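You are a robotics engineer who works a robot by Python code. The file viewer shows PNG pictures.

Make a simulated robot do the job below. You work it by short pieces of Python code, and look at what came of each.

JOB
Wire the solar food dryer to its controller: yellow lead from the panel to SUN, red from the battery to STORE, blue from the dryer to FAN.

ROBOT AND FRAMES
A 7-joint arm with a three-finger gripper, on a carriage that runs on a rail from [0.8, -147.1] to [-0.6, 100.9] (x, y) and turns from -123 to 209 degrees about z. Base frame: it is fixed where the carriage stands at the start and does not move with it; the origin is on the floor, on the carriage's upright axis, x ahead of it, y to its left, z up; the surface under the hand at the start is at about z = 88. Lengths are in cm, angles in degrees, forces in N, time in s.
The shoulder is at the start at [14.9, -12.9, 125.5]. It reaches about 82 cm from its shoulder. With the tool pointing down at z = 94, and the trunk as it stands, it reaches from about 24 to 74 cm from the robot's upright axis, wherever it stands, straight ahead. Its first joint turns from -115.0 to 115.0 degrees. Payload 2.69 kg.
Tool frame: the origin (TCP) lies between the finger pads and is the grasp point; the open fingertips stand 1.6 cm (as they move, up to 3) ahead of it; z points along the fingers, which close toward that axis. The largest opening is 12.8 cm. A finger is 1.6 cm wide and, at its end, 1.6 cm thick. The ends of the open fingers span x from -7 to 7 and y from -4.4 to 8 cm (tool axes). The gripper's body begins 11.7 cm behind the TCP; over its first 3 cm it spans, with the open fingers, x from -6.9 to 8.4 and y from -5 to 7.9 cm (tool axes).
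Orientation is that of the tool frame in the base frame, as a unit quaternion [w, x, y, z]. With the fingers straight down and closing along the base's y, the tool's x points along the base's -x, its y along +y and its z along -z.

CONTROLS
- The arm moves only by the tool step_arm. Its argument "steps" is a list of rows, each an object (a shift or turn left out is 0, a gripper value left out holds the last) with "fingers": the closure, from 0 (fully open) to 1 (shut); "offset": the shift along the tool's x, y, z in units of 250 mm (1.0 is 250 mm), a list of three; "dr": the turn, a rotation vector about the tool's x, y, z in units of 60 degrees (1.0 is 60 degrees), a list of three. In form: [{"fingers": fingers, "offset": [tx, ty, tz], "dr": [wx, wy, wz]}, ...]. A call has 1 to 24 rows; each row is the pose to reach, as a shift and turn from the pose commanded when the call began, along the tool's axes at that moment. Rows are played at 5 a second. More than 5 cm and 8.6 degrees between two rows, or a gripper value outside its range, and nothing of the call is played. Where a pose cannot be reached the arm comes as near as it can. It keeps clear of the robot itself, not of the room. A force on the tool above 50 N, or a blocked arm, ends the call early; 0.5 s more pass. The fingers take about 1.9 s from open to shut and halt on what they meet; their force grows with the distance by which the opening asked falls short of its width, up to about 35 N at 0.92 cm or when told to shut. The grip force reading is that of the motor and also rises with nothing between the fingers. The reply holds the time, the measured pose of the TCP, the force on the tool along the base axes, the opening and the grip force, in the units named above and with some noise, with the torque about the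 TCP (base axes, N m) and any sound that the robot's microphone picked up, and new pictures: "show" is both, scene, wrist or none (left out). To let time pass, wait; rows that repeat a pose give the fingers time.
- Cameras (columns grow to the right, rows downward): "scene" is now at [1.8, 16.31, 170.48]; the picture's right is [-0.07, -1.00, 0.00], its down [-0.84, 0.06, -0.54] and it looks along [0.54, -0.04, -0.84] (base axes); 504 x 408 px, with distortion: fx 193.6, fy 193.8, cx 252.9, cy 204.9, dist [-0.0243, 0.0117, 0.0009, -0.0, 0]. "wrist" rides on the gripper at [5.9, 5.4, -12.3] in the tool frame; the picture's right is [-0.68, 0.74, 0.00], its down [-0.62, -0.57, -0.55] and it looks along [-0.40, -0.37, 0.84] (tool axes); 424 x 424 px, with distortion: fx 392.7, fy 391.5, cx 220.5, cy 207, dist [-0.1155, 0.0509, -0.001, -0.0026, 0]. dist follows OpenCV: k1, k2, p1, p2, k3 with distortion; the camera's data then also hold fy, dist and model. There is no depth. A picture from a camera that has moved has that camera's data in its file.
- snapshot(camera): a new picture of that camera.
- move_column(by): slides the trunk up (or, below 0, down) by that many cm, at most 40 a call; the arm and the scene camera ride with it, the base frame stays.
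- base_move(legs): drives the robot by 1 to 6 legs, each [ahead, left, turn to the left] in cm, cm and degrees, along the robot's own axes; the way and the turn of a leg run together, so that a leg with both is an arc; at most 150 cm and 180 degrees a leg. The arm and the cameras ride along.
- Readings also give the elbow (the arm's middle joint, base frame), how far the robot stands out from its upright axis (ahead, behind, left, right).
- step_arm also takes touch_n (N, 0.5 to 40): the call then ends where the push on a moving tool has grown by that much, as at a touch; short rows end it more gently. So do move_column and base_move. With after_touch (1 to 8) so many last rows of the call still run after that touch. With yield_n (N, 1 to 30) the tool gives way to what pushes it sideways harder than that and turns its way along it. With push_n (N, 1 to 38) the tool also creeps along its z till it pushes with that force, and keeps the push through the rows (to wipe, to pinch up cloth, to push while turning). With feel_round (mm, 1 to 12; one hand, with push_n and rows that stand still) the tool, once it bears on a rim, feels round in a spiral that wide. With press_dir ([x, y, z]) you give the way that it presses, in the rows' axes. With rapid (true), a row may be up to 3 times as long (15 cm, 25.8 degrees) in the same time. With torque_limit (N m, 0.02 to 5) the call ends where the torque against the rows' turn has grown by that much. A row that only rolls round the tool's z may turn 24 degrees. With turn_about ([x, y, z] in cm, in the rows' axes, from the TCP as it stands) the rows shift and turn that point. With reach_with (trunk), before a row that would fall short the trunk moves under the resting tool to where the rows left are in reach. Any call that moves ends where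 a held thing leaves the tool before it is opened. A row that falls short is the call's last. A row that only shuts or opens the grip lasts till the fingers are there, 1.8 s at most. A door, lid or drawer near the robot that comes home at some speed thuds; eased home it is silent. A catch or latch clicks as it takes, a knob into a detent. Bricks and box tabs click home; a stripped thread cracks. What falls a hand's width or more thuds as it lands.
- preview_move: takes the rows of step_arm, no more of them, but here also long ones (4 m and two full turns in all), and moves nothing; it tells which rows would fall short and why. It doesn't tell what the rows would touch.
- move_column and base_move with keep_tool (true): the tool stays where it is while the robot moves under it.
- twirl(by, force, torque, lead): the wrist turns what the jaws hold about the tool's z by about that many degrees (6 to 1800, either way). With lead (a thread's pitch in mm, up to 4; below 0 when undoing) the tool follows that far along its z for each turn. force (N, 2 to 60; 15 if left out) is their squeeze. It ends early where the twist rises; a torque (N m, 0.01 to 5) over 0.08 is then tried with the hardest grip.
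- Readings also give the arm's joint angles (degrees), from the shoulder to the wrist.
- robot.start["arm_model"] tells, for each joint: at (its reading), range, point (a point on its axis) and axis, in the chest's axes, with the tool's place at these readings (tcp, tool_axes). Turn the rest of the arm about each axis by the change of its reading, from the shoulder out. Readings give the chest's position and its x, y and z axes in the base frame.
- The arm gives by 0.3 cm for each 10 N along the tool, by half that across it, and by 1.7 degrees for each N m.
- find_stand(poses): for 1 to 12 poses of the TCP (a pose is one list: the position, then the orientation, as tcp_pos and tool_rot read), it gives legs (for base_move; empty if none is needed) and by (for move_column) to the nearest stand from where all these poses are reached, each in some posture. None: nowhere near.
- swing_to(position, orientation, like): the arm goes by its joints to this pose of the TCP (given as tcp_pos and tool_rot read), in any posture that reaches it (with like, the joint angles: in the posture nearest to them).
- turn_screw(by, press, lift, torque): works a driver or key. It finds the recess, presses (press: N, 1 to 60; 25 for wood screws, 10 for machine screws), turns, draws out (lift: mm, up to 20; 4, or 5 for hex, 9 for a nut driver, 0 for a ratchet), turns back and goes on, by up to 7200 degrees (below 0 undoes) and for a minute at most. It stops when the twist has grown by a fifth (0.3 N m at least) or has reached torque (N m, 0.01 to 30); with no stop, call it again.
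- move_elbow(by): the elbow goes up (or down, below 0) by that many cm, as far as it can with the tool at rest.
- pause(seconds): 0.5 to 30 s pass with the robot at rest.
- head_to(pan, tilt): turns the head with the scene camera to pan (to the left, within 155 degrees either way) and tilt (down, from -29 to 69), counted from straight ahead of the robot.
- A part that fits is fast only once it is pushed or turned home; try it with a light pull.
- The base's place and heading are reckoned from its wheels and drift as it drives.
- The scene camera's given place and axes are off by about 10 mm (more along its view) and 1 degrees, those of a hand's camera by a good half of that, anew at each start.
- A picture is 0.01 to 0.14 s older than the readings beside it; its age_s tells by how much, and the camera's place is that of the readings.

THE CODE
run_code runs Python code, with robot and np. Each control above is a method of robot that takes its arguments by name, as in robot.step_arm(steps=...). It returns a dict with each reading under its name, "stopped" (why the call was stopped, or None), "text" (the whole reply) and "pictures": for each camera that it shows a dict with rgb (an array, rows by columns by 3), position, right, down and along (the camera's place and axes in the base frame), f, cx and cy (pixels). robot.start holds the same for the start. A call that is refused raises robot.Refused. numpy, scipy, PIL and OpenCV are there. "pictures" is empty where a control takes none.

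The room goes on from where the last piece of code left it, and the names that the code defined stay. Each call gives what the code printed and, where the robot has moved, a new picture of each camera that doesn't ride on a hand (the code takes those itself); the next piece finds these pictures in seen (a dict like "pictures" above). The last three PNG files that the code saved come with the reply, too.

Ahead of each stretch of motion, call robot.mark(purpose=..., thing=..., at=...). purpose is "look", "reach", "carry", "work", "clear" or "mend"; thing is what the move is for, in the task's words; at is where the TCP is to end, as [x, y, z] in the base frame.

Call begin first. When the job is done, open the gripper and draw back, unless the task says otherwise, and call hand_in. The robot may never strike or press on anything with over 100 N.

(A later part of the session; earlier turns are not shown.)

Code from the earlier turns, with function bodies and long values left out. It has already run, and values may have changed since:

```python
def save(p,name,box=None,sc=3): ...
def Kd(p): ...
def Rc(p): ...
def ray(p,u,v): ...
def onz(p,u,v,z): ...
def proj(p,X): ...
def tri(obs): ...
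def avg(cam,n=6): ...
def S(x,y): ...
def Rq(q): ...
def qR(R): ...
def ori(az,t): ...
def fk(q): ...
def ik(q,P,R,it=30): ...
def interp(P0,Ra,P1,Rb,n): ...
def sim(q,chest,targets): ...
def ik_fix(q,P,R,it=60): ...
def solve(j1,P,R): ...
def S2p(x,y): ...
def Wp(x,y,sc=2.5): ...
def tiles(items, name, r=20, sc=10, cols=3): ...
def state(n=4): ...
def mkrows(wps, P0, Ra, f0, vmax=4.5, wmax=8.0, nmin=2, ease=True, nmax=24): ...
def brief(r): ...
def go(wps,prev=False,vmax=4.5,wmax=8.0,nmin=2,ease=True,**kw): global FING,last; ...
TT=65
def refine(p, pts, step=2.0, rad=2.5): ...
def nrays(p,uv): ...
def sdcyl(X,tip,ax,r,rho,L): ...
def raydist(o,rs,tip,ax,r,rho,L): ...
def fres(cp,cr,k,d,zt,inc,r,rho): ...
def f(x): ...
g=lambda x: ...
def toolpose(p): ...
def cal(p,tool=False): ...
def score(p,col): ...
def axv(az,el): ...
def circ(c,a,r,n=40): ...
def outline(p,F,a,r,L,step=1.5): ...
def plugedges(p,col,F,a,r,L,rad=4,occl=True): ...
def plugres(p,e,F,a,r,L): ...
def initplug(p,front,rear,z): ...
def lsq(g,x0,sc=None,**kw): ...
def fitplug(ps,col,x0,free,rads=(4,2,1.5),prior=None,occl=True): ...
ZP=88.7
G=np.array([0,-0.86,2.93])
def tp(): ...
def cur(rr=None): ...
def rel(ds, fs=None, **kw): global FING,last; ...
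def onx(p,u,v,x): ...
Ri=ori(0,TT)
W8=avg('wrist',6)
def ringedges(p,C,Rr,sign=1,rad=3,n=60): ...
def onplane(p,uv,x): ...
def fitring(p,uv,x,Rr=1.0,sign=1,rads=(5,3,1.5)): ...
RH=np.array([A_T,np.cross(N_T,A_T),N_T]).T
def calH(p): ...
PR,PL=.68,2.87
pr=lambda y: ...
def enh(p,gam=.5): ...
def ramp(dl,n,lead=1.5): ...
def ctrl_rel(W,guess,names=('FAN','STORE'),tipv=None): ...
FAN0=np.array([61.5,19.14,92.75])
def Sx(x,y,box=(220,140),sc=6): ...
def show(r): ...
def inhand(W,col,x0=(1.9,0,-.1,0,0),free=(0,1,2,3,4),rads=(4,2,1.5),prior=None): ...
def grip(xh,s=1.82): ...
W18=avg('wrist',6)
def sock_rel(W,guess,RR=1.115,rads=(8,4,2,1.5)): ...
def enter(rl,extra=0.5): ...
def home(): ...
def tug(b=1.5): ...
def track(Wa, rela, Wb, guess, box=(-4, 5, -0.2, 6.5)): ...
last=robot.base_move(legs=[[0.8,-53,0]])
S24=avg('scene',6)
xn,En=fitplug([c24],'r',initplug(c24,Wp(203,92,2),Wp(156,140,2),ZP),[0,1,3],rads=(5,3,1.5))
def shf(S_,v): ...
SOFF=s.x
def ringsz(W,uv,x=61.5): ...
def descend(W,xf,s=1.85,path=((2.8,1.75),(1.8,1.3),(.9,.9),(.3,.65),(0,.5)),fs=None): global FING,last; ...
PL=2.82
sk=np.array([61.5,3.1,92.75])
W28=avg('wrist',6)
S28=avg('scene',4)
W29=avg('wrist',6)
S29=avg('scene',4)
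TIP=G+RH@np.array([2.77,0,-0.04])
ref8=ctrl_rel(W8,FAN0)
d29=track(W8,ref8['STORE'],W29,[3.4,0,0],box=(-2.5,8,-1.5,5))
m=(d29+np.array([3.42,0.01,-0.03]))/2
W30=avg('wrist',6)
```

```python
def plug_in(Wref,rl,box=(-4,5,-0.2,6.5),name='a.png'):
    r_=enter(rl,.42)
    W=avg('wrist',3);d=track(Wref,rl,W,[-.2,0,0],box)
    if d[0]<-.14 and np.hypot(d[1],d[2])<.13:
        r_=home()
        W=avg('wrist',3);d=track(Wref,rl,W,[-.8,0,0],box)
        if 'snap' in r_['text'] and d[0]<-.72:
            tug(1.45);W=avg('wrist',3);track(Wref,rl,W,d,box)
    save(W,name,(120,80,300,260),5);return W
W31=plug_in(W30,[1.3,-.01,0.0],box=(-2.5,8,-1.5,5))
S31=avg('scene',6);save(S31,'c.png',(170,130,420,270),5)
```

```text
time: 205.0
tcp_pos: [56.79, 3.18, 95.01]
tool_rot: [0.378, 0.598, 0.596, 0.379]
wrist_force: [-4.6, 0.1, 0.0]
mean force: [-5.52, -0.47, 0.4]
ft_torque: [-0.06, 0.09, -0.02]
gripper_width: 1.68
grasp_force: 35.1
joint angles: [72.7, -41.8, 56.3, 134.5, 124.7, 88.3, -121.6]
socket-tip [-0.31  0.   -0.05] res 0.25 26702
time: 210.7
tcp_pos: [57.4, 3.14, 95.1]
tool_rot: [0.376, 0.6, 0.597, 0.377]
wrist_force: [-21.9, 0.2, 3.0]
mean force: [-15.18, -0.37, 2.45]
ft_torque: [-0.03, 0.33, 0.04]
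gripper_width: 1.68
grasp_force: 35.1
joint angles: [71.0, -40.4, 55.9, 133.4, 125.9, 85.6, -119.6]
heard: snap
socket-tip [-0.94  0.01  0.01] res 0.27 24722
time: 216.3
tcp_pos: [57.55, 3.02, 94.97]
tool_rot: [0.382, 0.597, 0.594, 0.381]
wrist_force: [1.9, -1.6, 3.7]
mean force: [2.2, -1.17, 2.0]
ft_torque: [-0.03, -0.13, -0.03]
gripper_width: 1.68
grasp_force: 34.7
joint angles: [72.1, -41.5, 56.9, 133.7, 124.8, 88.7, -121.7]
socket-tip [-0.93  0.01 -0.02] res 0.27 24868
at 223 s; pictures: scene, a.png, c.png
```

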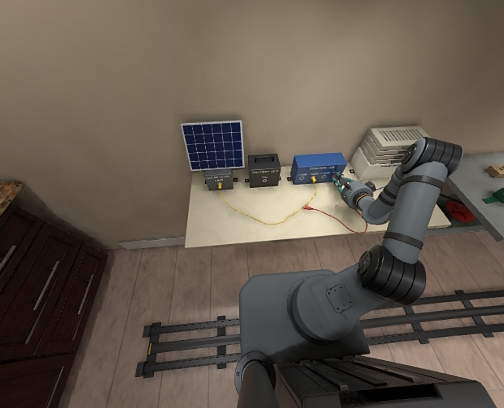

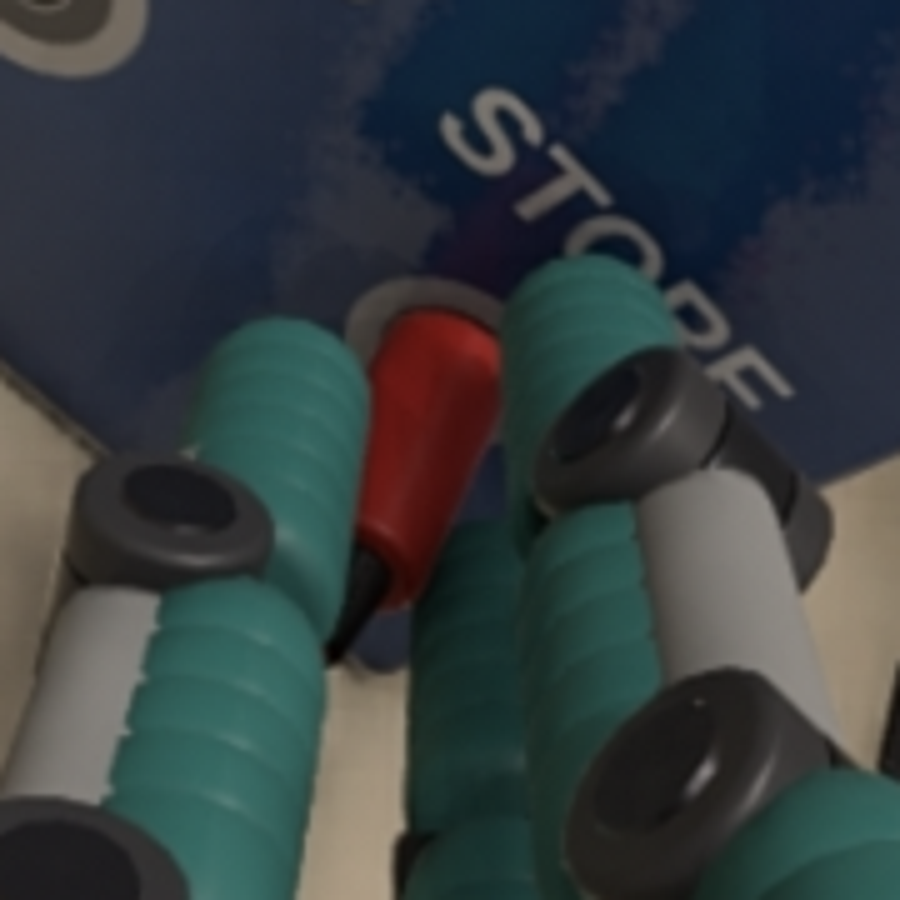

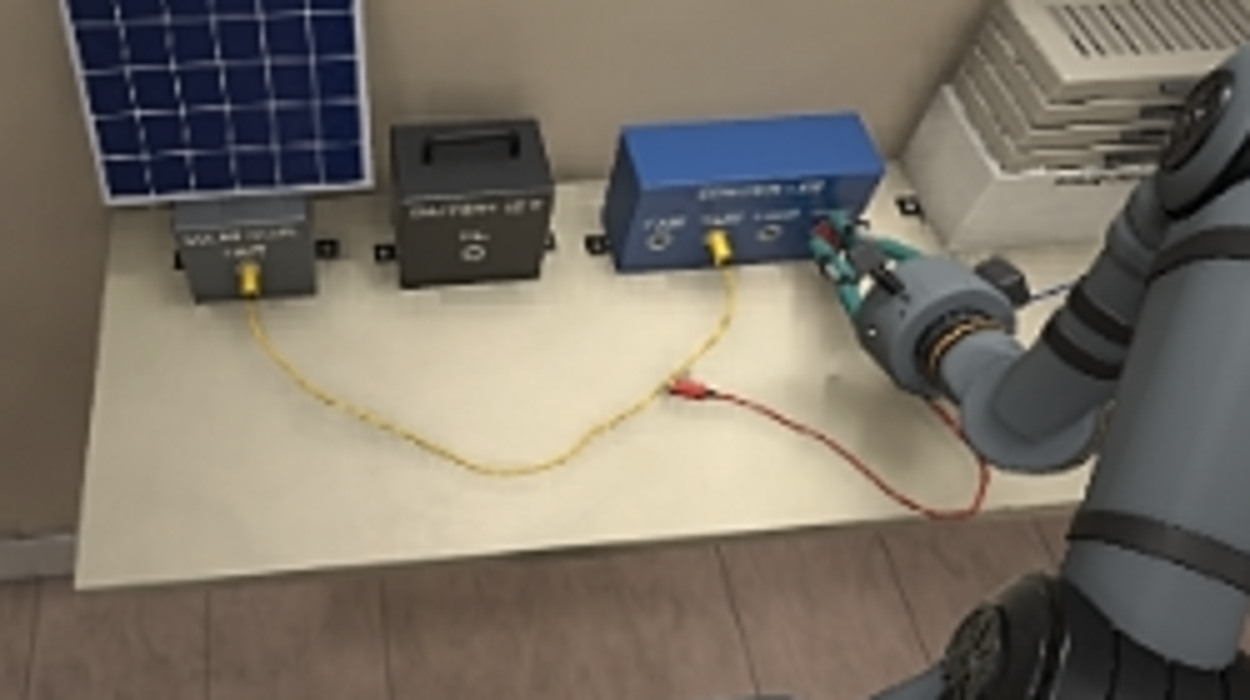

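```python
s31=shf(S31,SOFF);B=(170,130)
A=onz(s31,*Sx(712,394,B,5),ZP);C=onz(s31,*Sx(688,388,B,5),ZP);print(A,C,xn[:3]-1.4*axv(xn[3],0))
tiles([(S24,Sx(951,469,(150,130))),(S31,Sx(951,469,(150,130)))],'b.png',r=12,sc=20)
az=71;Ry=ori(az,TT);h=axv(np.radians(az),0)
pin=xn[:3]-1.85*h
pre=pin-4*h+[0,0,6.5]-Ry@G
Pn,Rn=cur()
wp=[(Pn+[0.15,0,0],Rn,0.8),(Pn+[-2.5,0,2.5],Rn,.8),(pre+[0,-10,0],Ry,.8)]
print(wp[-1][0]);go(wp,prev=True)
q=sim(last['joint angles'],np.array(last['chest position']),[(w[0],w[1]) for w in wp[1:]])
q=sim(q,np.array(last['chest position'])+[0,10,0],[(pin-4*h+[0,0,2.3]-Ry@G,Ry),(pin-Ry@G,Ry),((50,14,98),Ri)])
```

```text
[46.35 16.87 88.7 ] [47.17 18.89 88.7 ] [47.08 19.02 88.7 ]
[44.84  2.66 97.22]
17 every row is in reach
[54.93  2.98 97.41] [  75.  -42.   51.  140.  123.   89. -122.] err 0.00 elbow [ 30.   3. 133.] wr [ 29.   3. 109.]
[44.84  2.66 97.22] [ 79. -26.  70.  68.  12. 112. -93.] err 0.00 elbow [ 26.  -7. 124.] wr [ 37. -21. 109.]
[44.84 12.66 93.02] [ 78. -24.  77.  63.  13. 110. -94.] err 0.00 elbow [ 26.   3. 121.] wr [ 37. -11. 105.]
[46.15 16.44 90.72] [ 77. -28.  77.  71.  21. 100. -94.] err 0.00 elbow [ 28.   4. 120.] wr [ 38.  -8. 103.]
(50, 14, 98) [  84.  -49.   50.  147.  120.   95. -128.] err 0.06 elbow [ 28.  12. 133.] wr [ 25.  14. 110.]
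at 226 s; pictures: scene, b.png
```

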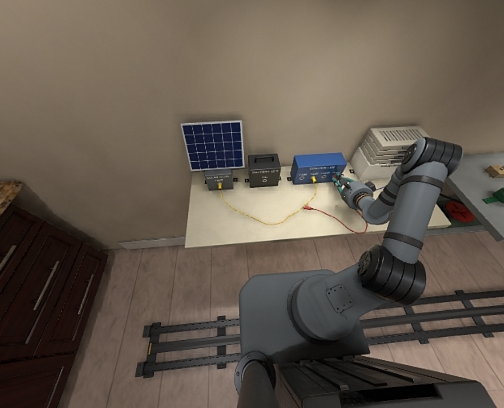

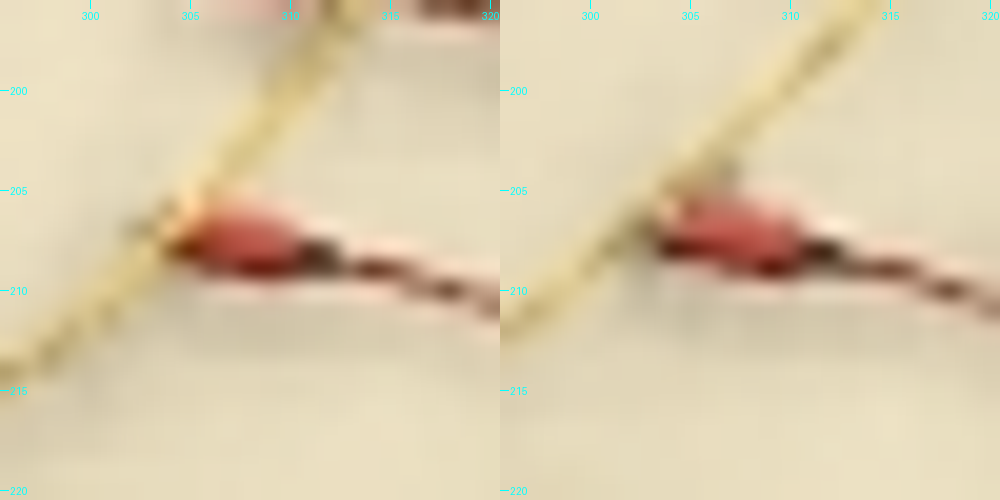

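```python
az=72.5;Ry=ori(az,TT);h=axv(np.radians(az),0)
pin=xn[:3]-1.85*h
pre=pin-4*h+[0,0,6.5]-Ry@G
wp=[(Pn+[0.15,0,0],Rn,0.8),(Pn+[-2.5,0,2.5],Rn,.8),(pre+[0,-10,0],Ry,.8)]
robot.mark(purpose='clear',thing='red lead in STORE',at=[float(v) for v in wp[-1][0]])
go(wp)
robot.mark(purpose='reach',thing='red lead, second plug',at=[float(v) for v in pin-Ry@G])
last=robot.base_move(legs=[[-0.15,10,0]]);show(last)
go([(pin-4*h+[0,0,2.3]-Ry@G,Ry,.8)],vmax=2.0)
W32=avg('wrist',6);c32=cal(W32);S32=avg('scene',4)
xf,Ef=fitplug([c32],'r',[*xn[:5],PR,PL],[0,1,3],rads=(10,6,3,1.5))
P,R=toolpose(W32);print(P+R@G)
save(W32,'a.png',None,2.5)
tiles([(c32,proj(c32,xf[:3]-1.4*h)[0],list(Ef[0])+list(proj(c32,circ(xf[:3]-PL*axv(xf[3],0),axv(xf[3],0),.67,16))))],'b.png',r=35,sc=8)
```

```text
time: 235.8
tcp_pos: [44.69, 2.87, 97.49]
tool_rot: [0.075, 0.126, 0.835, 0.531]
wrist_force: [-0.4, 0.2, -0.3]
ft_torque: [-0.02, 0.0, -0.03]
gripper_width: 2.52
grasp_force: 0.1
joint angles: [78.7, -26.9, 71.1, 64.4, 9.3, 114.8, -92.7]
elbow: [26.11, -6.53, 123.67]
joints allow a turn about the tool's z of: [270.0, -80.0]
trunk travel left (down, up): [-79.3, 19.7]
robot x, y, heading: [-0.29, 31.35, -0.5]
stands out: [49.0, 21.9, 90.7, 199.6]
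chest position: [-0.26, 31.36, 117.46]
chest axes: [[0.9999, -0.011, 0.0], [0.011, 0.9999, 0.0], [0.0, 0.0, 1.0]]
head pan, tilt: [-4.2, 57.0]
time: 237.5
tcp_pos: [44.78, 12.72, 97.37]
tool_rot: [0.075, 0.126, 0.834, 0.531]
wrist_force: [0.0, 1.1, -0.4]
ft_torque: [0.01, -0.01, 0.01]
gripper_width: 2.52
grasp_force: 0.0
joint angles: [78.8, -27.0, 71.0, 64.7, 9.6, 114.6, -92.8]
time: 238.6
tcp_pos: [45.0, 12.62, 93.11]
tool_rot: [0.081, 0.127, 0.834, 0.531]
wrist_force: [0.1, 0.5, -0.3]
ft_torque: [-0.01, 0.0, -0.02]
gripper_width: 2.52
grasp_force: 0.1
joint angles: [77.0, -24.4, 77.9, 60.5, 10.6, 112.5, -94.2]
elbow: [26.37, 3.3, 119.95]
joints allow a turn about the tool's z of: [270.0, -80.0]
trunk travel left (down, up): [-79.2, 19.8]
robot x, y, heading: [-0.17, 41.67, -0.6]
stands out: [48.9, 21.9, 80.6, 209.7]
chest position: [-0.27, 41.34, 117.57]
chest axes: [[1.0, -0.0084, 0.0], [0.0084, 1.0, -0.0001], [0.0, 0.0001, 1.0]]
head pan, tilt: [-4.2, 57.0]
fit [47.55 20.43 88.7 ] az,el [72.78  0.  ] r,L [0.68 2.82] n [68] mad 0.26
[45.61 14.84 91.16]
at 239 s; pictures: scene, a.png, b.png
```

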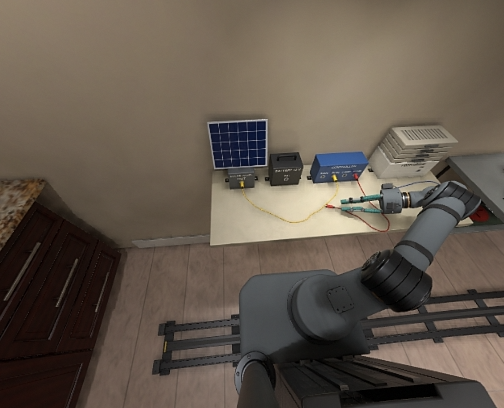

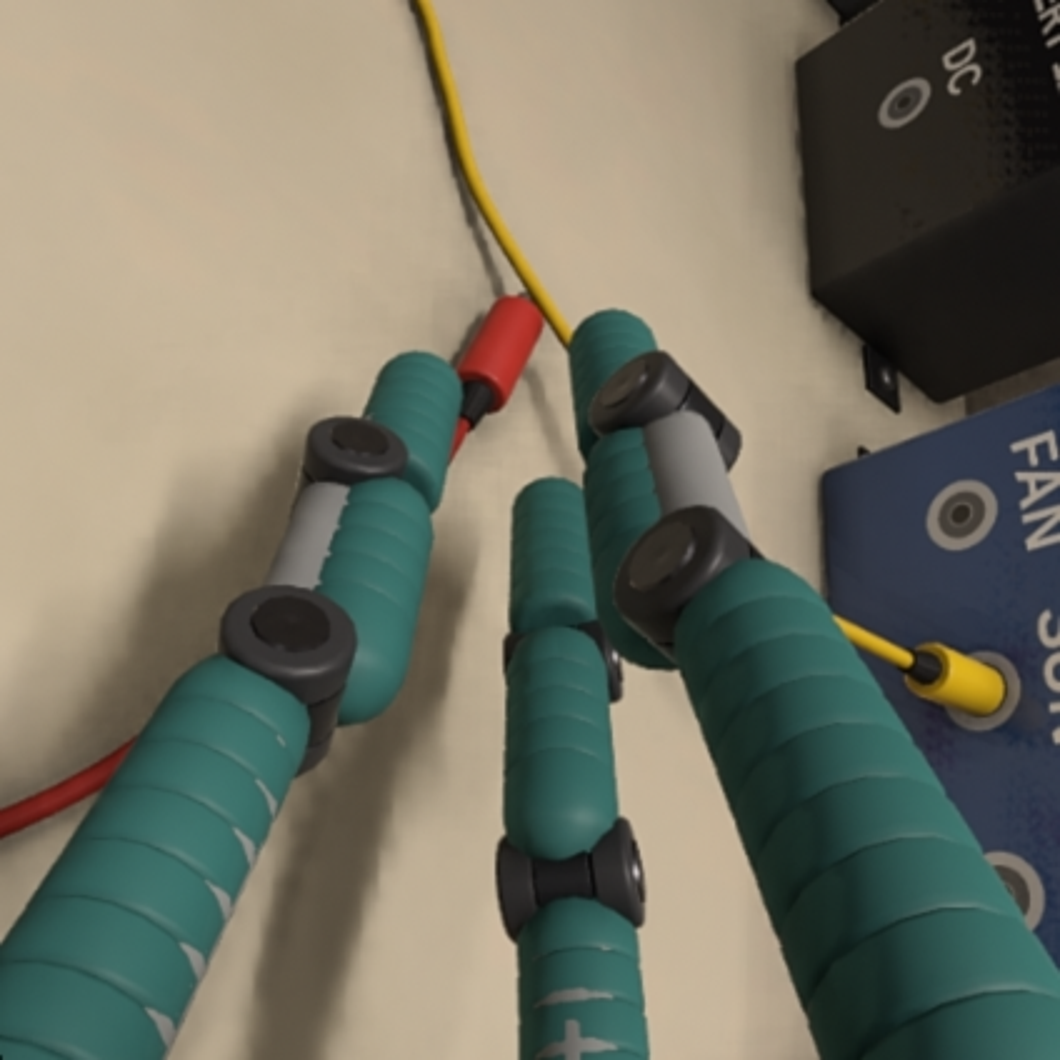

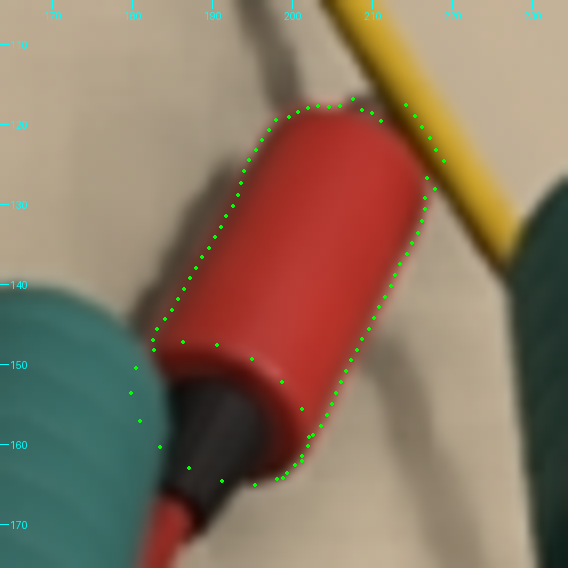

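```python
descend(W32,xf,s=1.9,path=((2.9,1.55),(1.9,1.05),(1.0,.72),(.35,.57),(0,.5)))
W33=avg('wrist',4);P,R=toolpose(W33);print(P+R@G)
xh,Eh=inhand(W33,'r',(1.85,0,-.2,0,0),(0,1,3),(6,3,1.5),lambda y:np.zeros(0))
save(W33,'a.png',(120,100,300,280),4)
if last['stopped'] and 88.6<(P+R@G)[2]<89.15 and abs(xh[0]-1.85)<.5 and abs(xh[1])<.3:
    grip(xh,1.85)
    W34=avg('wrist',4);xh,Eh=inhand(W34,'r');save(W34,'b.png',(120,100,300,280),4)
```

```text
time: 242.0
tcp_pos: [46.36, 16.47, 91.0]
tool_rot: [0.081, 0.128, 0.834, 0.53]
wrist_force: [-0.5, 0.5, -0.1]
ft_torque: [0.0, 0.0, -0.05]
gripper_width: 2.52
grasp_force: 0.2
joint angles: [76.2, -27.7, 77.8, 68.2, 18.8, 102.7, -93.5]
stopped in row 10: the force on the tool changed by as much as was asked; the commanded pose now lies on the row's line, as far along as the tool got
[47.11 18.5  88.87]
fit [ 1.89  0.03 -0.2 ] az,el [-0.18  0.  ] r,L [0.68 2.82] n [72] mad 0.16
time: 253.2
tcp_pos: [46.22, 16.58, 90.79]
tool_rot: [0.082, 0.128, 0.833, 0.532]
wrist_force: [0.5, 0.1, -0.2]
mean force: [-0.04, 0.01, -0.02]
ft_torque: [0.0, -0.02, 0.01]
gripper_width: 1.66
grasp_force: 35.1
joint angles: [76.1, -27.5, 78.3, 67.8, 18.7, 102.9, -93.7]
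fit [ 1.82 -0.    0.1 ] az,el [-1.93  0.03] r,L [0.68 2.82] n [42] mad 0.19
at 256 s; pictures: scene, a.png, b.png
```

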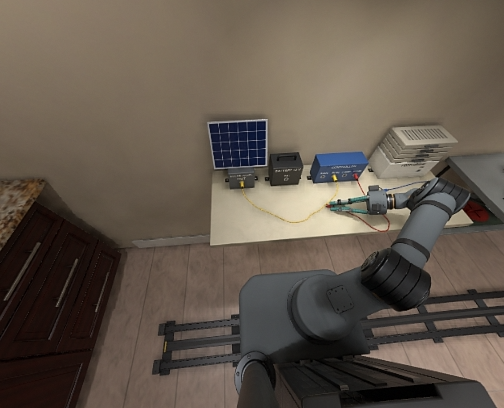

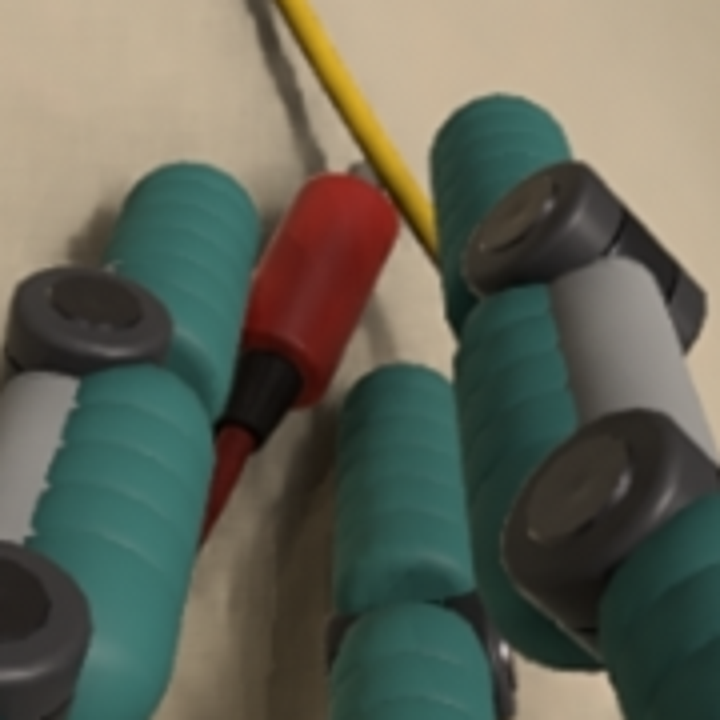

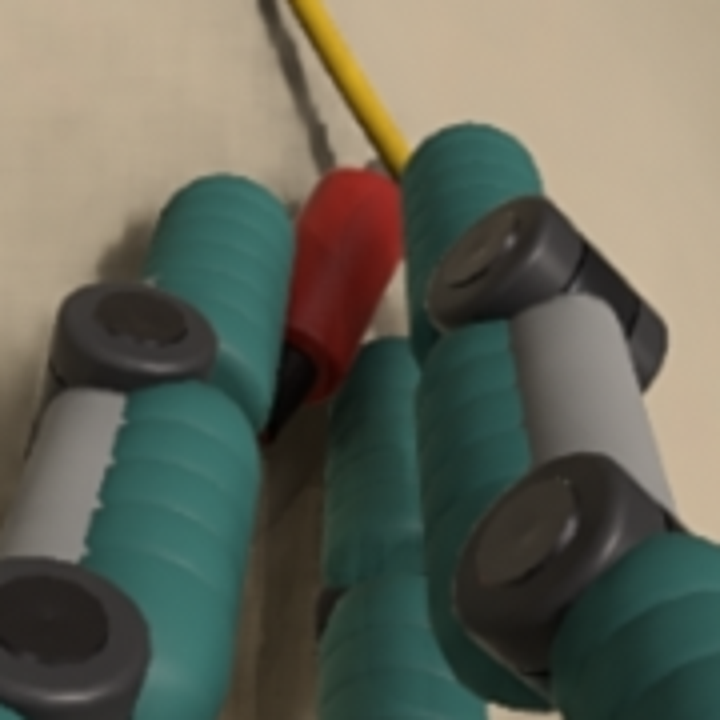

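```python
TIP=G+RH@np.array([2.78,0,-0.02])
sk=ringsz(W32,Wp(904,102))[0];print(sk,ringsz(W32,Wp(961,514)))
Pn,Rn=cur()
tgt=np.array([61.5,sk[1],92.78])+[-3.2,0,0.1]-Ri@TIP
wp=[(Pn-1.0*h+[0,0,.3],Rn,1),(Pn-3.2*h+[0,0,.9],Rn,1),(Pn-4*h+[0.5,0,5.5],ori(62,TT),1),(tgt+[-.3,-24,2.8],Ri,1)]
print(wp[-1][0]);go(wp,prev=True,vmax=1.8,wmax=7)
```

```text
[61.5  37.52 92.8 ] (array([61.5 , 19.38, 92.91]), array([61.52, 19.39, 92.9 ]))
[52.93 13.52 97.72]
17 every row is in reach
at 259 s; pictures: scene
```

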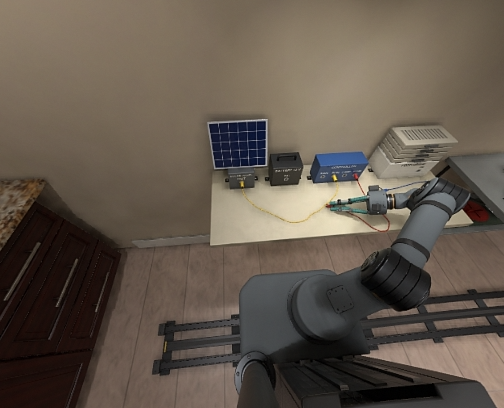

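```python
robot.mark(purpose='carry',thing='red lead to the battery',at=[float(v) for v in tgt+[3.2,0,-.1]])
go(wp,vmax=1.8,wmax=7)
W35=avg('wrist',4);S35=avg('scene',4)
xh,Eh=inhand(W35,'r')
save(W35,'a.png',None,2)
save(S35,'c.png',(190,130,440,270),5)
```

```text
time: 264.0
tcp_pos: [53.01, 13.52, 97.62]
tool_rot: [0.38, 0.597, 0.598, 0.378]
wrist_force: [-0.7, -0.8, 0.2]
ft_torque: [0.03, 0.01, -0.01]
gripper_width: 1.66
grasp_force: 35.1
joint angles: [79.3, -47.0, 49.7, 142.2, 123.3, 89.4, -123.2]
elbow: [28.97, 12.66, 133.05]
joints allow a turn about the tool's z of: [300.0, -60.0]
trunk travel left (down, up): [-79.2, 19.8]
robot x, y, heading: [-0.17, 41.67, -0.6]
stands out: [57.1, 21.8, 80.6, 209.7]
chest position: [-0.29, 41.53, 117.28]
chest axes: [[1.0, -0.0085, 0.0001], [0.0085, 1.0, 0.0], [-0.0001, 0.0, 1.0]]
head pan, tilt: [-4.2, 57.0]
fit [ 1.92 -0.    0.06] az,el [-0.74  0.05] r,L [0.68 2.82] n [39] mad 0.05
at 268 s; pictures: scene, a.png, c.png
```

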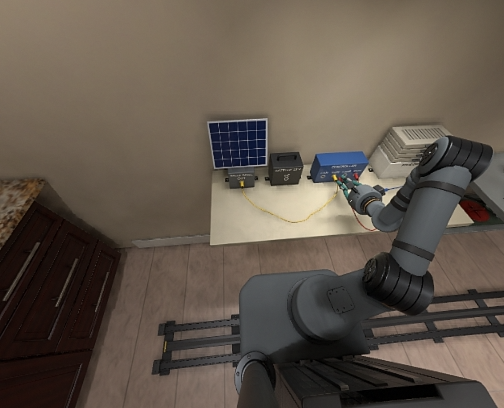

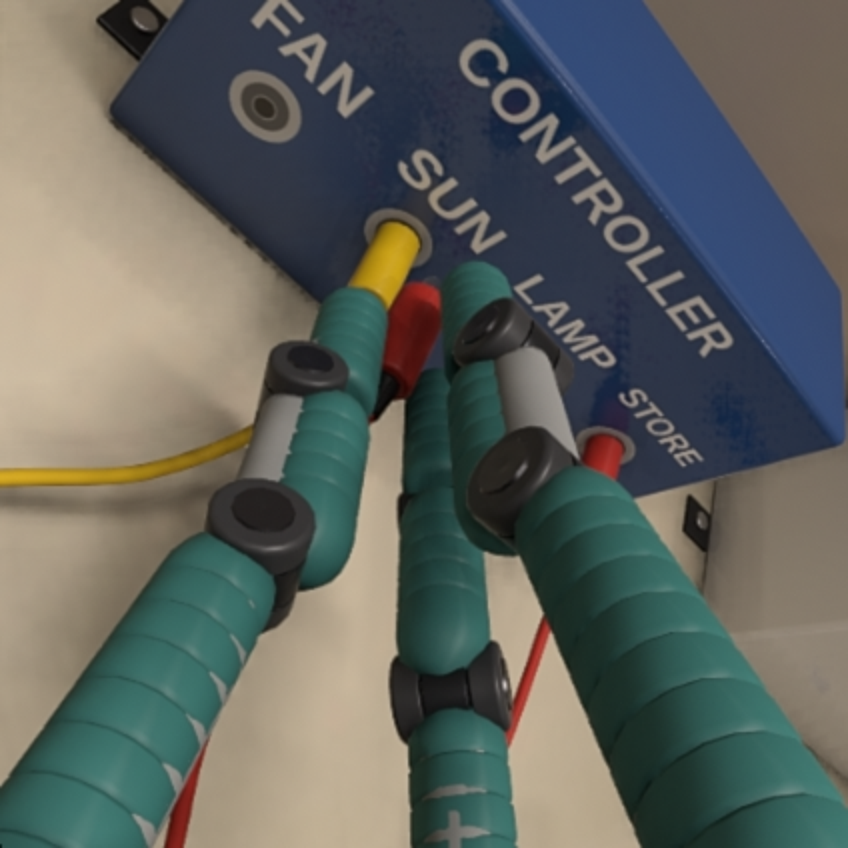

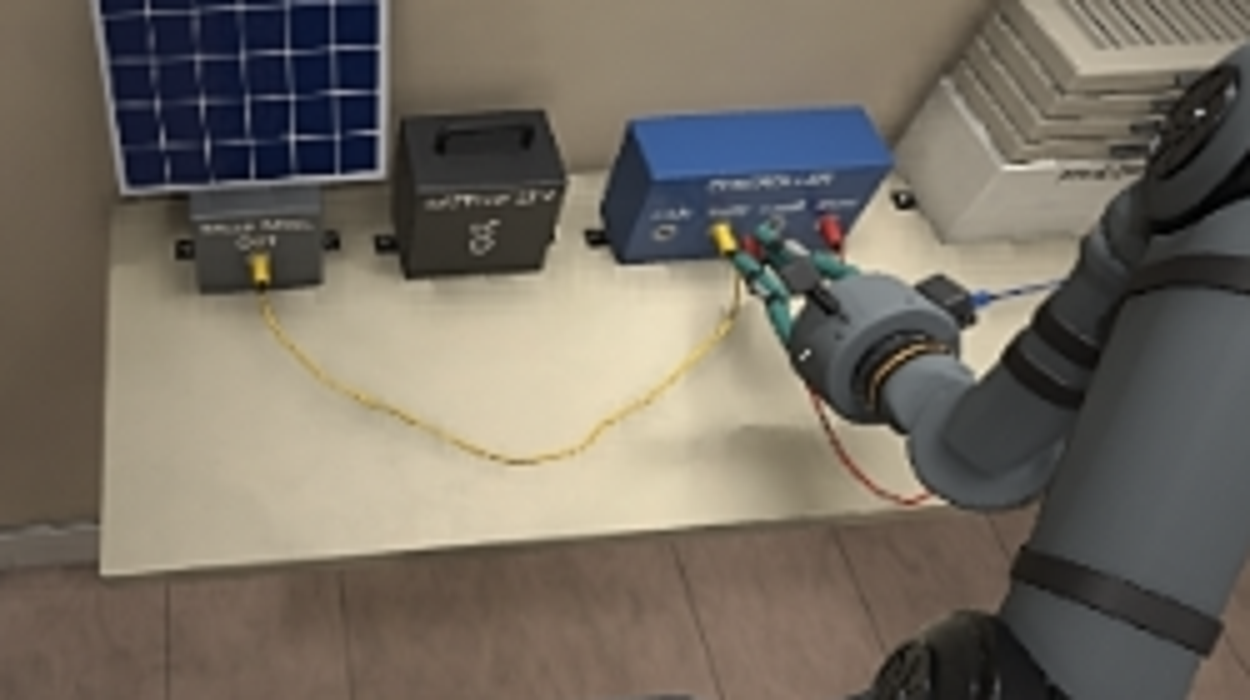

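```python
last=robot.base_move(legs=[[-0.35,24,0]]);show(last)
if last['stopped'] is None:
    go([(tgt,Ri,1)],vmax=1.2)
W36=avg('wrist',6);S36=avg('scene',4)
xh,Eh=inhand(W36,'r')
save(W36,'a.png',None,2)
save(S36,'c.png',(230,130,480,270),5)
TIP=G+RH@np.array([2.81,0,0.02])
a,b,e=sock_rel(W36,sk)
tiles([(enh(W36),(215,140),e+list(Eh[0]))],'b.png',r=65,sc=6)
```

```text
time: 279.4
tcp_pos: [53.05, 37.16, 97.67]
tool_rot: [0.379, 0.596, 0.598, 0.378]
wrist_force: [0.9, -0.1, 1.4]
ft_torque: [0.01, 0.02, 0.03]
gripper_width: 1.66
grasp_force: 35.0
joint angles: [79.2, -46.9, 49.6, 142.2, 123.2, 89.2, -123.0]
time: 281.3
tcp_pos: [53.36, 37.89, 95.0]
tool_rot: [0.38, 0.595, 0.598, 0.379]
wrist_force: [-0.4, -0.6, -0.7]
ft_torque: [0.03, -0.03, 0.03]
gripper_width: 1.61
grasp_force: 34.6
joint angles: [81.9, -52.2, 56.2, 138.4, 124.5, 92.9, -125.4]
elbow: [30.07, 36.66, 130.13]
joints allow a turn about the tool's z of: [310.0, -60.0]
trunk travel left (down, up): [-78.9, 20.1]
robot x, y, heading: [-0.27, 65.03, -0.6]
stands out: [57.5, 21.9, 56.9, 233.4]
chest position: [-0.32, 65.21, 117.19]
chest axes: [[1.0, -0.0085, -0.0003], [0.0085, 1.0, 0.0], [0.0003, 0.0, 1.0]]
head pan, tilt: [-4.2, 57.0]
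fit [1.83 0.   0.15] az,el [-1.91 -0.34] r,L [0.68 2.82] n [37] mad 0.09
ring [61.5  36.94 92.71] 1.123 0.757 56 60 0.006 rel by plane [ 3.21 -0.64 -0.24] rel by size [ 3.1  -0.6  -0.16]
at 287 s; pictures: scene, a.png, c.png, b.png
```

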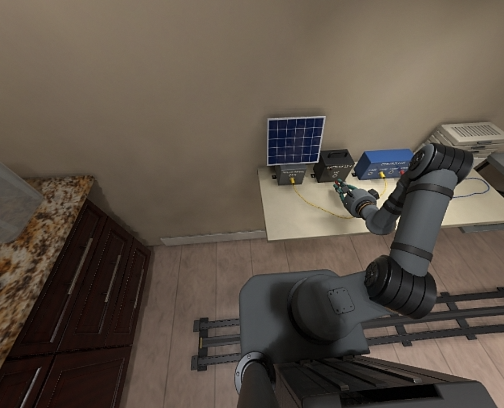

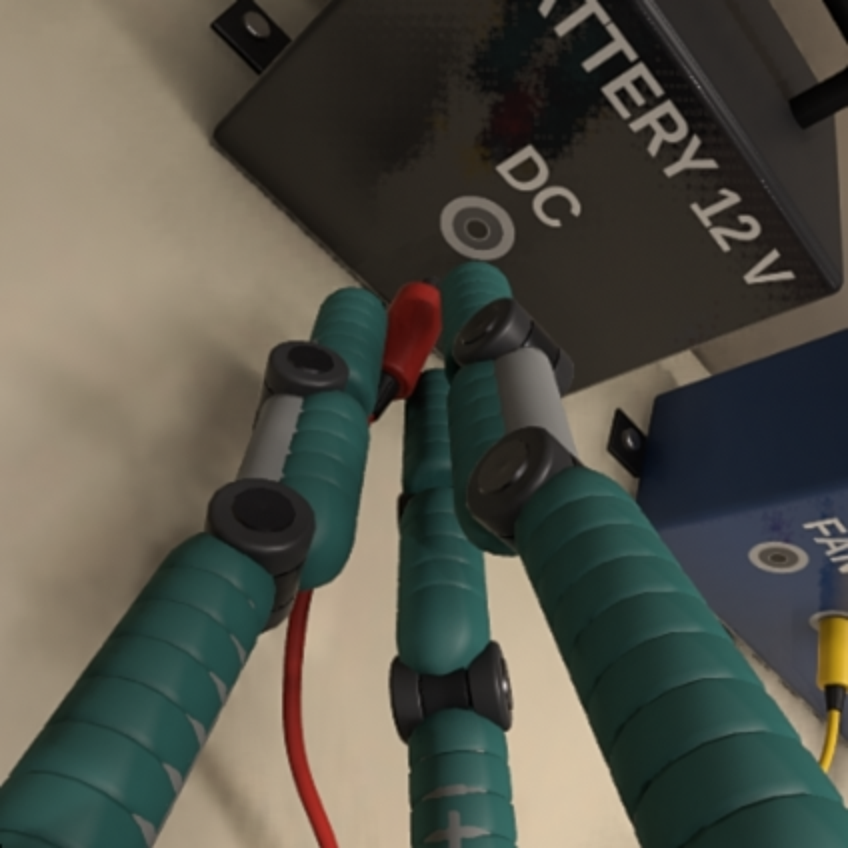

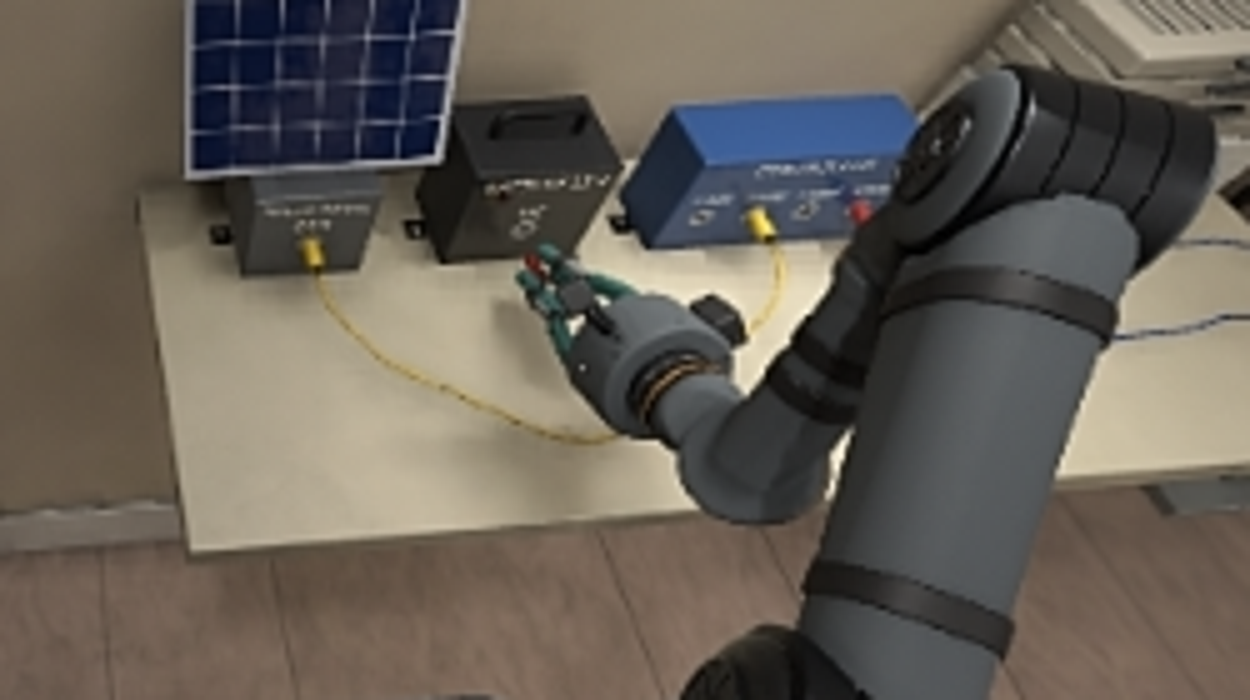

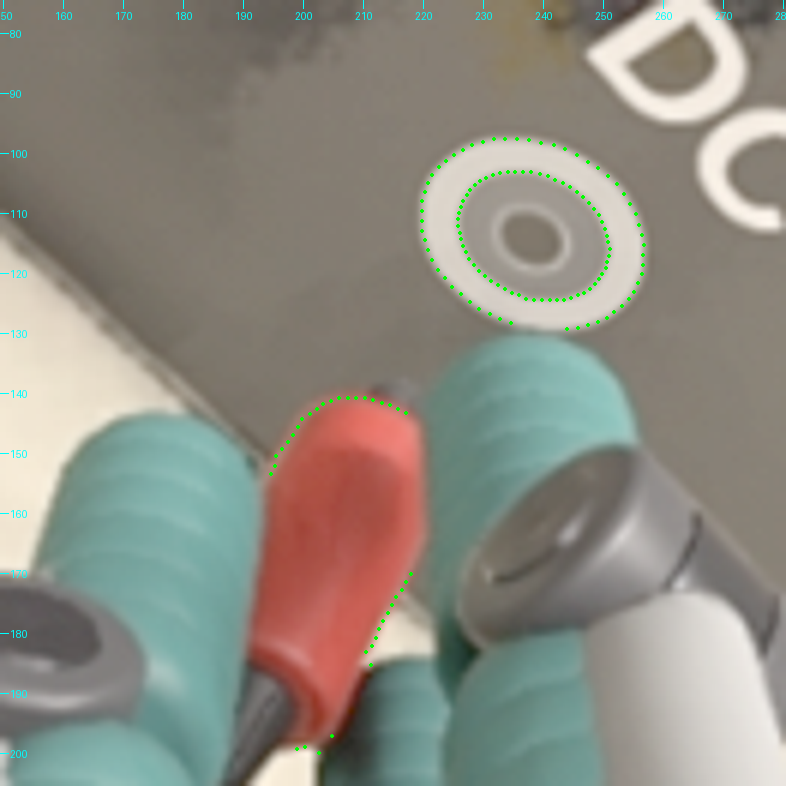

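```python
pr2=lambda y:np.array([(y[1]-y[0]*np.tan(y[3]))/0.02])
for W,col in ((W8,'y'),(W18,'y'),(W29,'r'),(W34,'r'),(W35,'r'),(W36,'r')):
    xh,Eh=inhand(W,col,prior=pr2);print('    tip',xh[:3]+.9*axv(xh[3],xh[4]))
```

```text
fit [ 1.91  0.03 -0.02] az,el [0.98 0.4 ] r,L [0.68 2.82] n [41] mad 0.10
    tip [ 2.81  0.05 -0.01]
fit [ 1.93  0.02 -0.05] az,el [0.69 0.52] r,L [0.68 2.82] n [40] mad 0.09
    tip [ 2.83  0.03 -0.04]
fit [ 1.87  0.01 -0.02] az,el [0.38 1.89] r,L [0.68 2.82] n [41] mad 0.09
    tip [2.77 0.02 0.01]
fit [ 1.93 -0.04  0.01] az,el [-1.18  0.82] r,L [0.68 2.82] n [42] mad 0.10
    tip [ 2.83 -0.06  0.02]
fit [ 1.96 -0.02  0.03] az,el [-0.49  0.38] r,L [0.68 2.82] n [39] mad 0.08
    tip [ 2.86 -0.03  0.03]
fit [ 1.95 -0.04  0.05] az,el [-1.2   0.54] r,L [0.68 2.82] n [36] mad 0.06
    tip [ 2.85 -0.06  0.06]
at 287 s; pictures: none, as the robot has not moved
```

```python
TIP=G+RH@np.array([2.85,-0.08,0.03])
a,b,e=sock_rel(W36,sk);m=.3*a+.7*b
robot.mark(purpose='work',thing='red lead into the battery socket',at=[57.2,37.1,94.8])
rel(ramp(m-[1.2,0,0],3))
W37=avg('wrist',6)
d37=track(W36,m,W37,[1.2,0,0])
a,b,e=sock_rel(W37,np.array([61.45,37.0,92.75]),rads=(5,2,1.5))
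```

```text
ring [61.5  36.94 92.71] 1.123 0.757 56 60 0.006 rel by plane [ 3.17 -0.56 -0.25] rel by size [ 3.06 -0.52 -0.17]
time: 288.8
tcp_pos: [55.18, 37.22, 94.73]
tool_rot: [0.38, 0.596, 0.598, 0.378]
wrist_force: [0.2, -0.1, -0.5]
ft_torque: [-0.02, -0.01, 0.02]
gripper_width: 1.69
grasp_force: 34.9
joint angles: [79.2, -49.4, 56.5, 135.1, 125.6, 89.2, -122.4]
socket-tip [1.21 0.04 0.05] res 0.33 29067
ring [61.45 37.09 92.82] 1.127 0.758 46 47 0.006 rel by plane [ 1.3   0.   -0.02] rel by size [1.16 0.06 0.09]
at 292 s; pictures: scene
```

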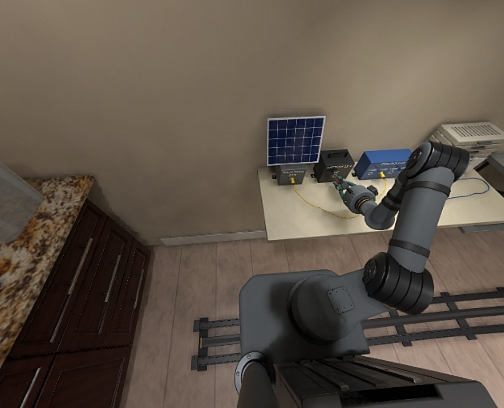

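```python
def plug_in(Wref,rl,box=(-4,5,-0.2,6.5),name='a.png'):
    r_=enter(rl,.42)
    W=avg('wrist',3);d=track(Wref,rl,W,[-.2,0,0],box)
    if d[0]<-.14 and np.hypot(d[1],d[2])<.13:
        r_=home()
        W=avg('wrist',3);d=track(Wref,rl,W,[-.8,0,0],box)
        if 'snap' in r_['text'] and d[0]<-.72:
            tug(1.5);W=avg('wrist',3);track(Wref,rl,W,d,box)
    save(W,name,(120,80,300,260),5);return W
W38=plug_in(W37,[1.21,.04,.04])
S38=avg('scene',6);save(S38,'c.png',(230,130,480,270),5)
```

```text
time: 296.8
tcp_pos: [56.51, 37.24, 94.8]
tool_rot: [0.379, 0.598, 0.597, 0.377]
wrist_force: [-5.4, -0.9, 0.0]
mean force: [-5.14, -0.74, 0.16]
ft_torque: [-0.05, 0.07, -0.02]
gripper_width: 1.63
grasp_force: 34.6
joint angles: [76.8, -47.8, 56.0, 133.5, 127.2, 86.7, -120.3]
socket-tip [-0.13  0.06 -0.06] res 0.23 25706
at 303 s; pictures: scene, a.png, c.png
```

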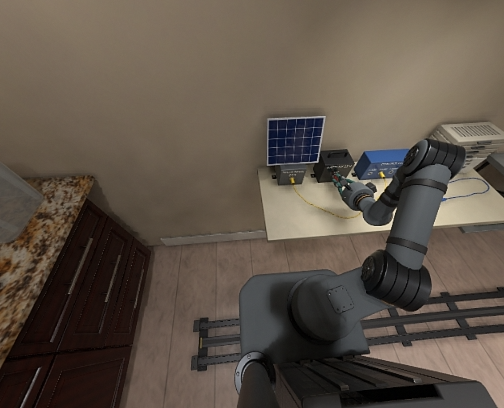

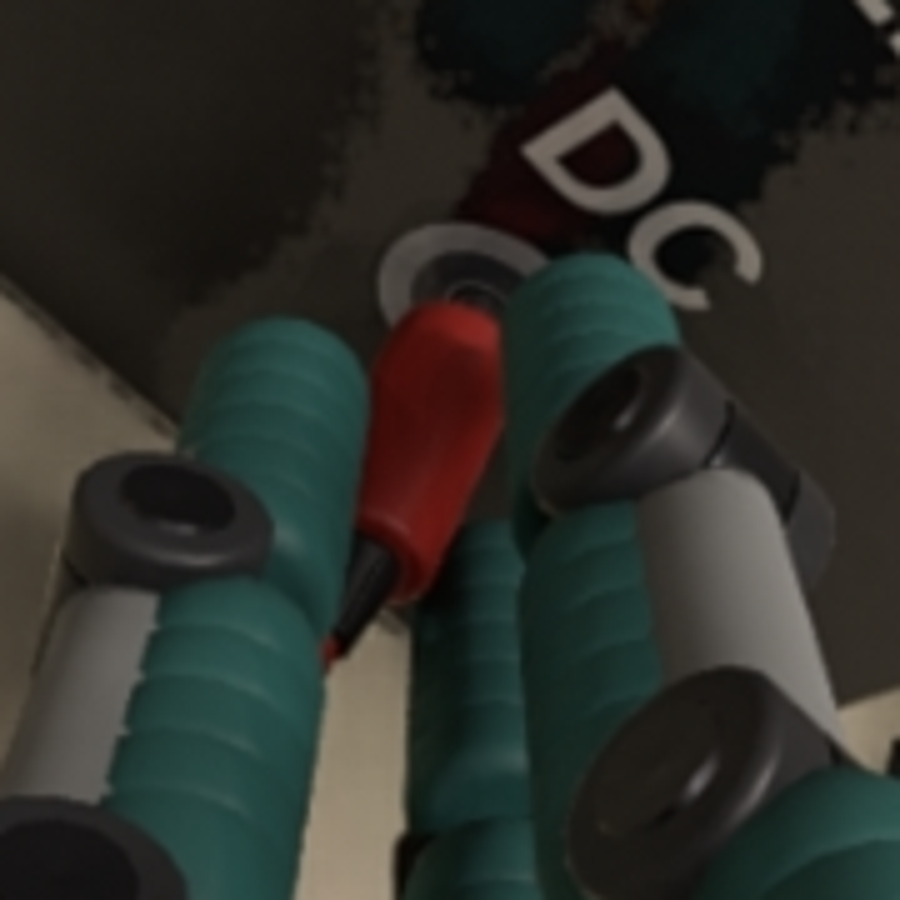

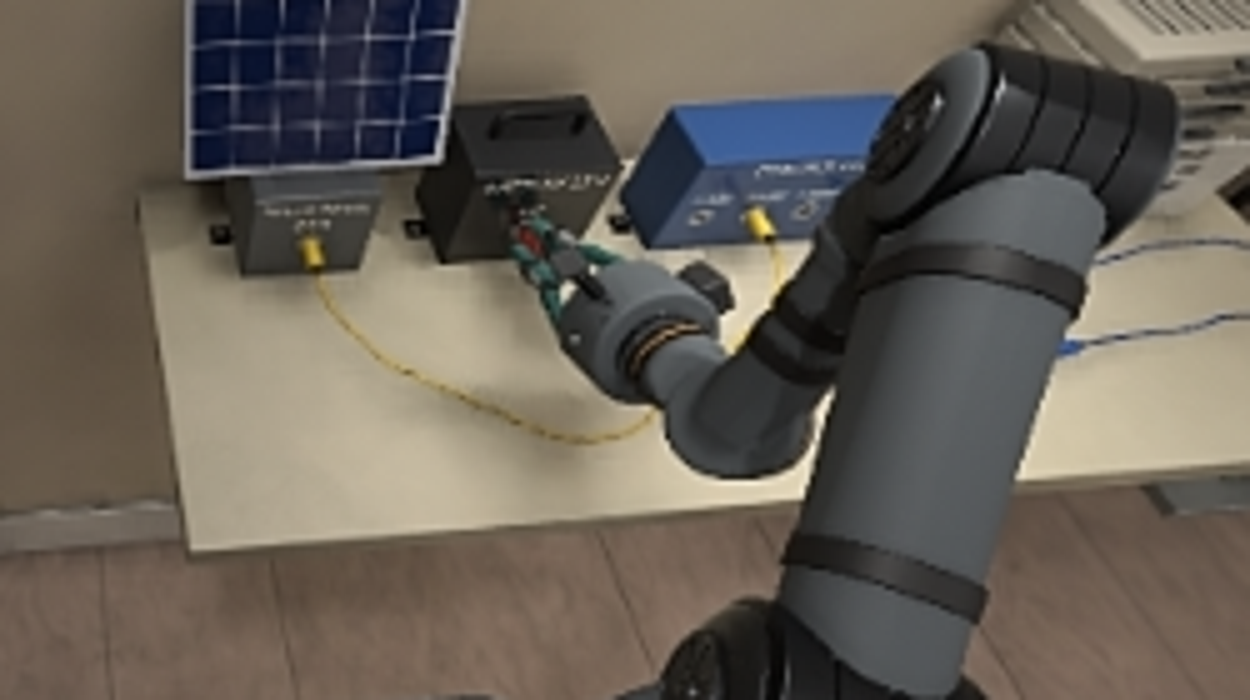

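```python
rl=[1.21,.04,.04]
r_=home()
W=avg('wrist',3);d=track(W37,rl,W,[-.8,0,0])
if 'snap' in r_['text'] and d[0]<-.7:
    tug(1.5);W=avg('wrist',3);track(W37,rl,W,d)
save(W,'a.png',(120,80,300,260),5);W39=W
```

```text
time: 307.5
tcp_pos: [57.11, 37.25, 94.83]
tool_rot: [0.375, 0.6, 0.6, 0.374]
wrist_force: [-21.2, 1.7, 4.4]
mean force: [-14.36, 0.22, 2.78]
ft_torque: [-0.03, 0.34, -0.01]
gripper_width: 1.63
grasp_force: 34.6
joint angles: [75.0, -46.2, 55.5, 132.3, 128.2, 83.9, -118.2]
heard: snap
socket-tip [-0.8   0.04 -0.04] res 0.29 23027
time: 312.8
tcp_pos: [56.98, 37.18, 94.75]
tool_rot: [0.382, 0.596, 0.596, 0.38]
wrist_force: [3.6, 0.2, -0.8]
mean force: [3.75, -0.16, -0.21]
ft_torque: [0.0, -0.05, -0.01]
gripper_width: 1.63
grasp_force: 34.5
joint angles: [76.2, -47.4, 56.5, 132.7, 127.0, 87.1, -120.3]
socket-tip [-0.79  0.03 -0.05] res 0.29 23173
at 315 s; pictures: scene, a.png
```

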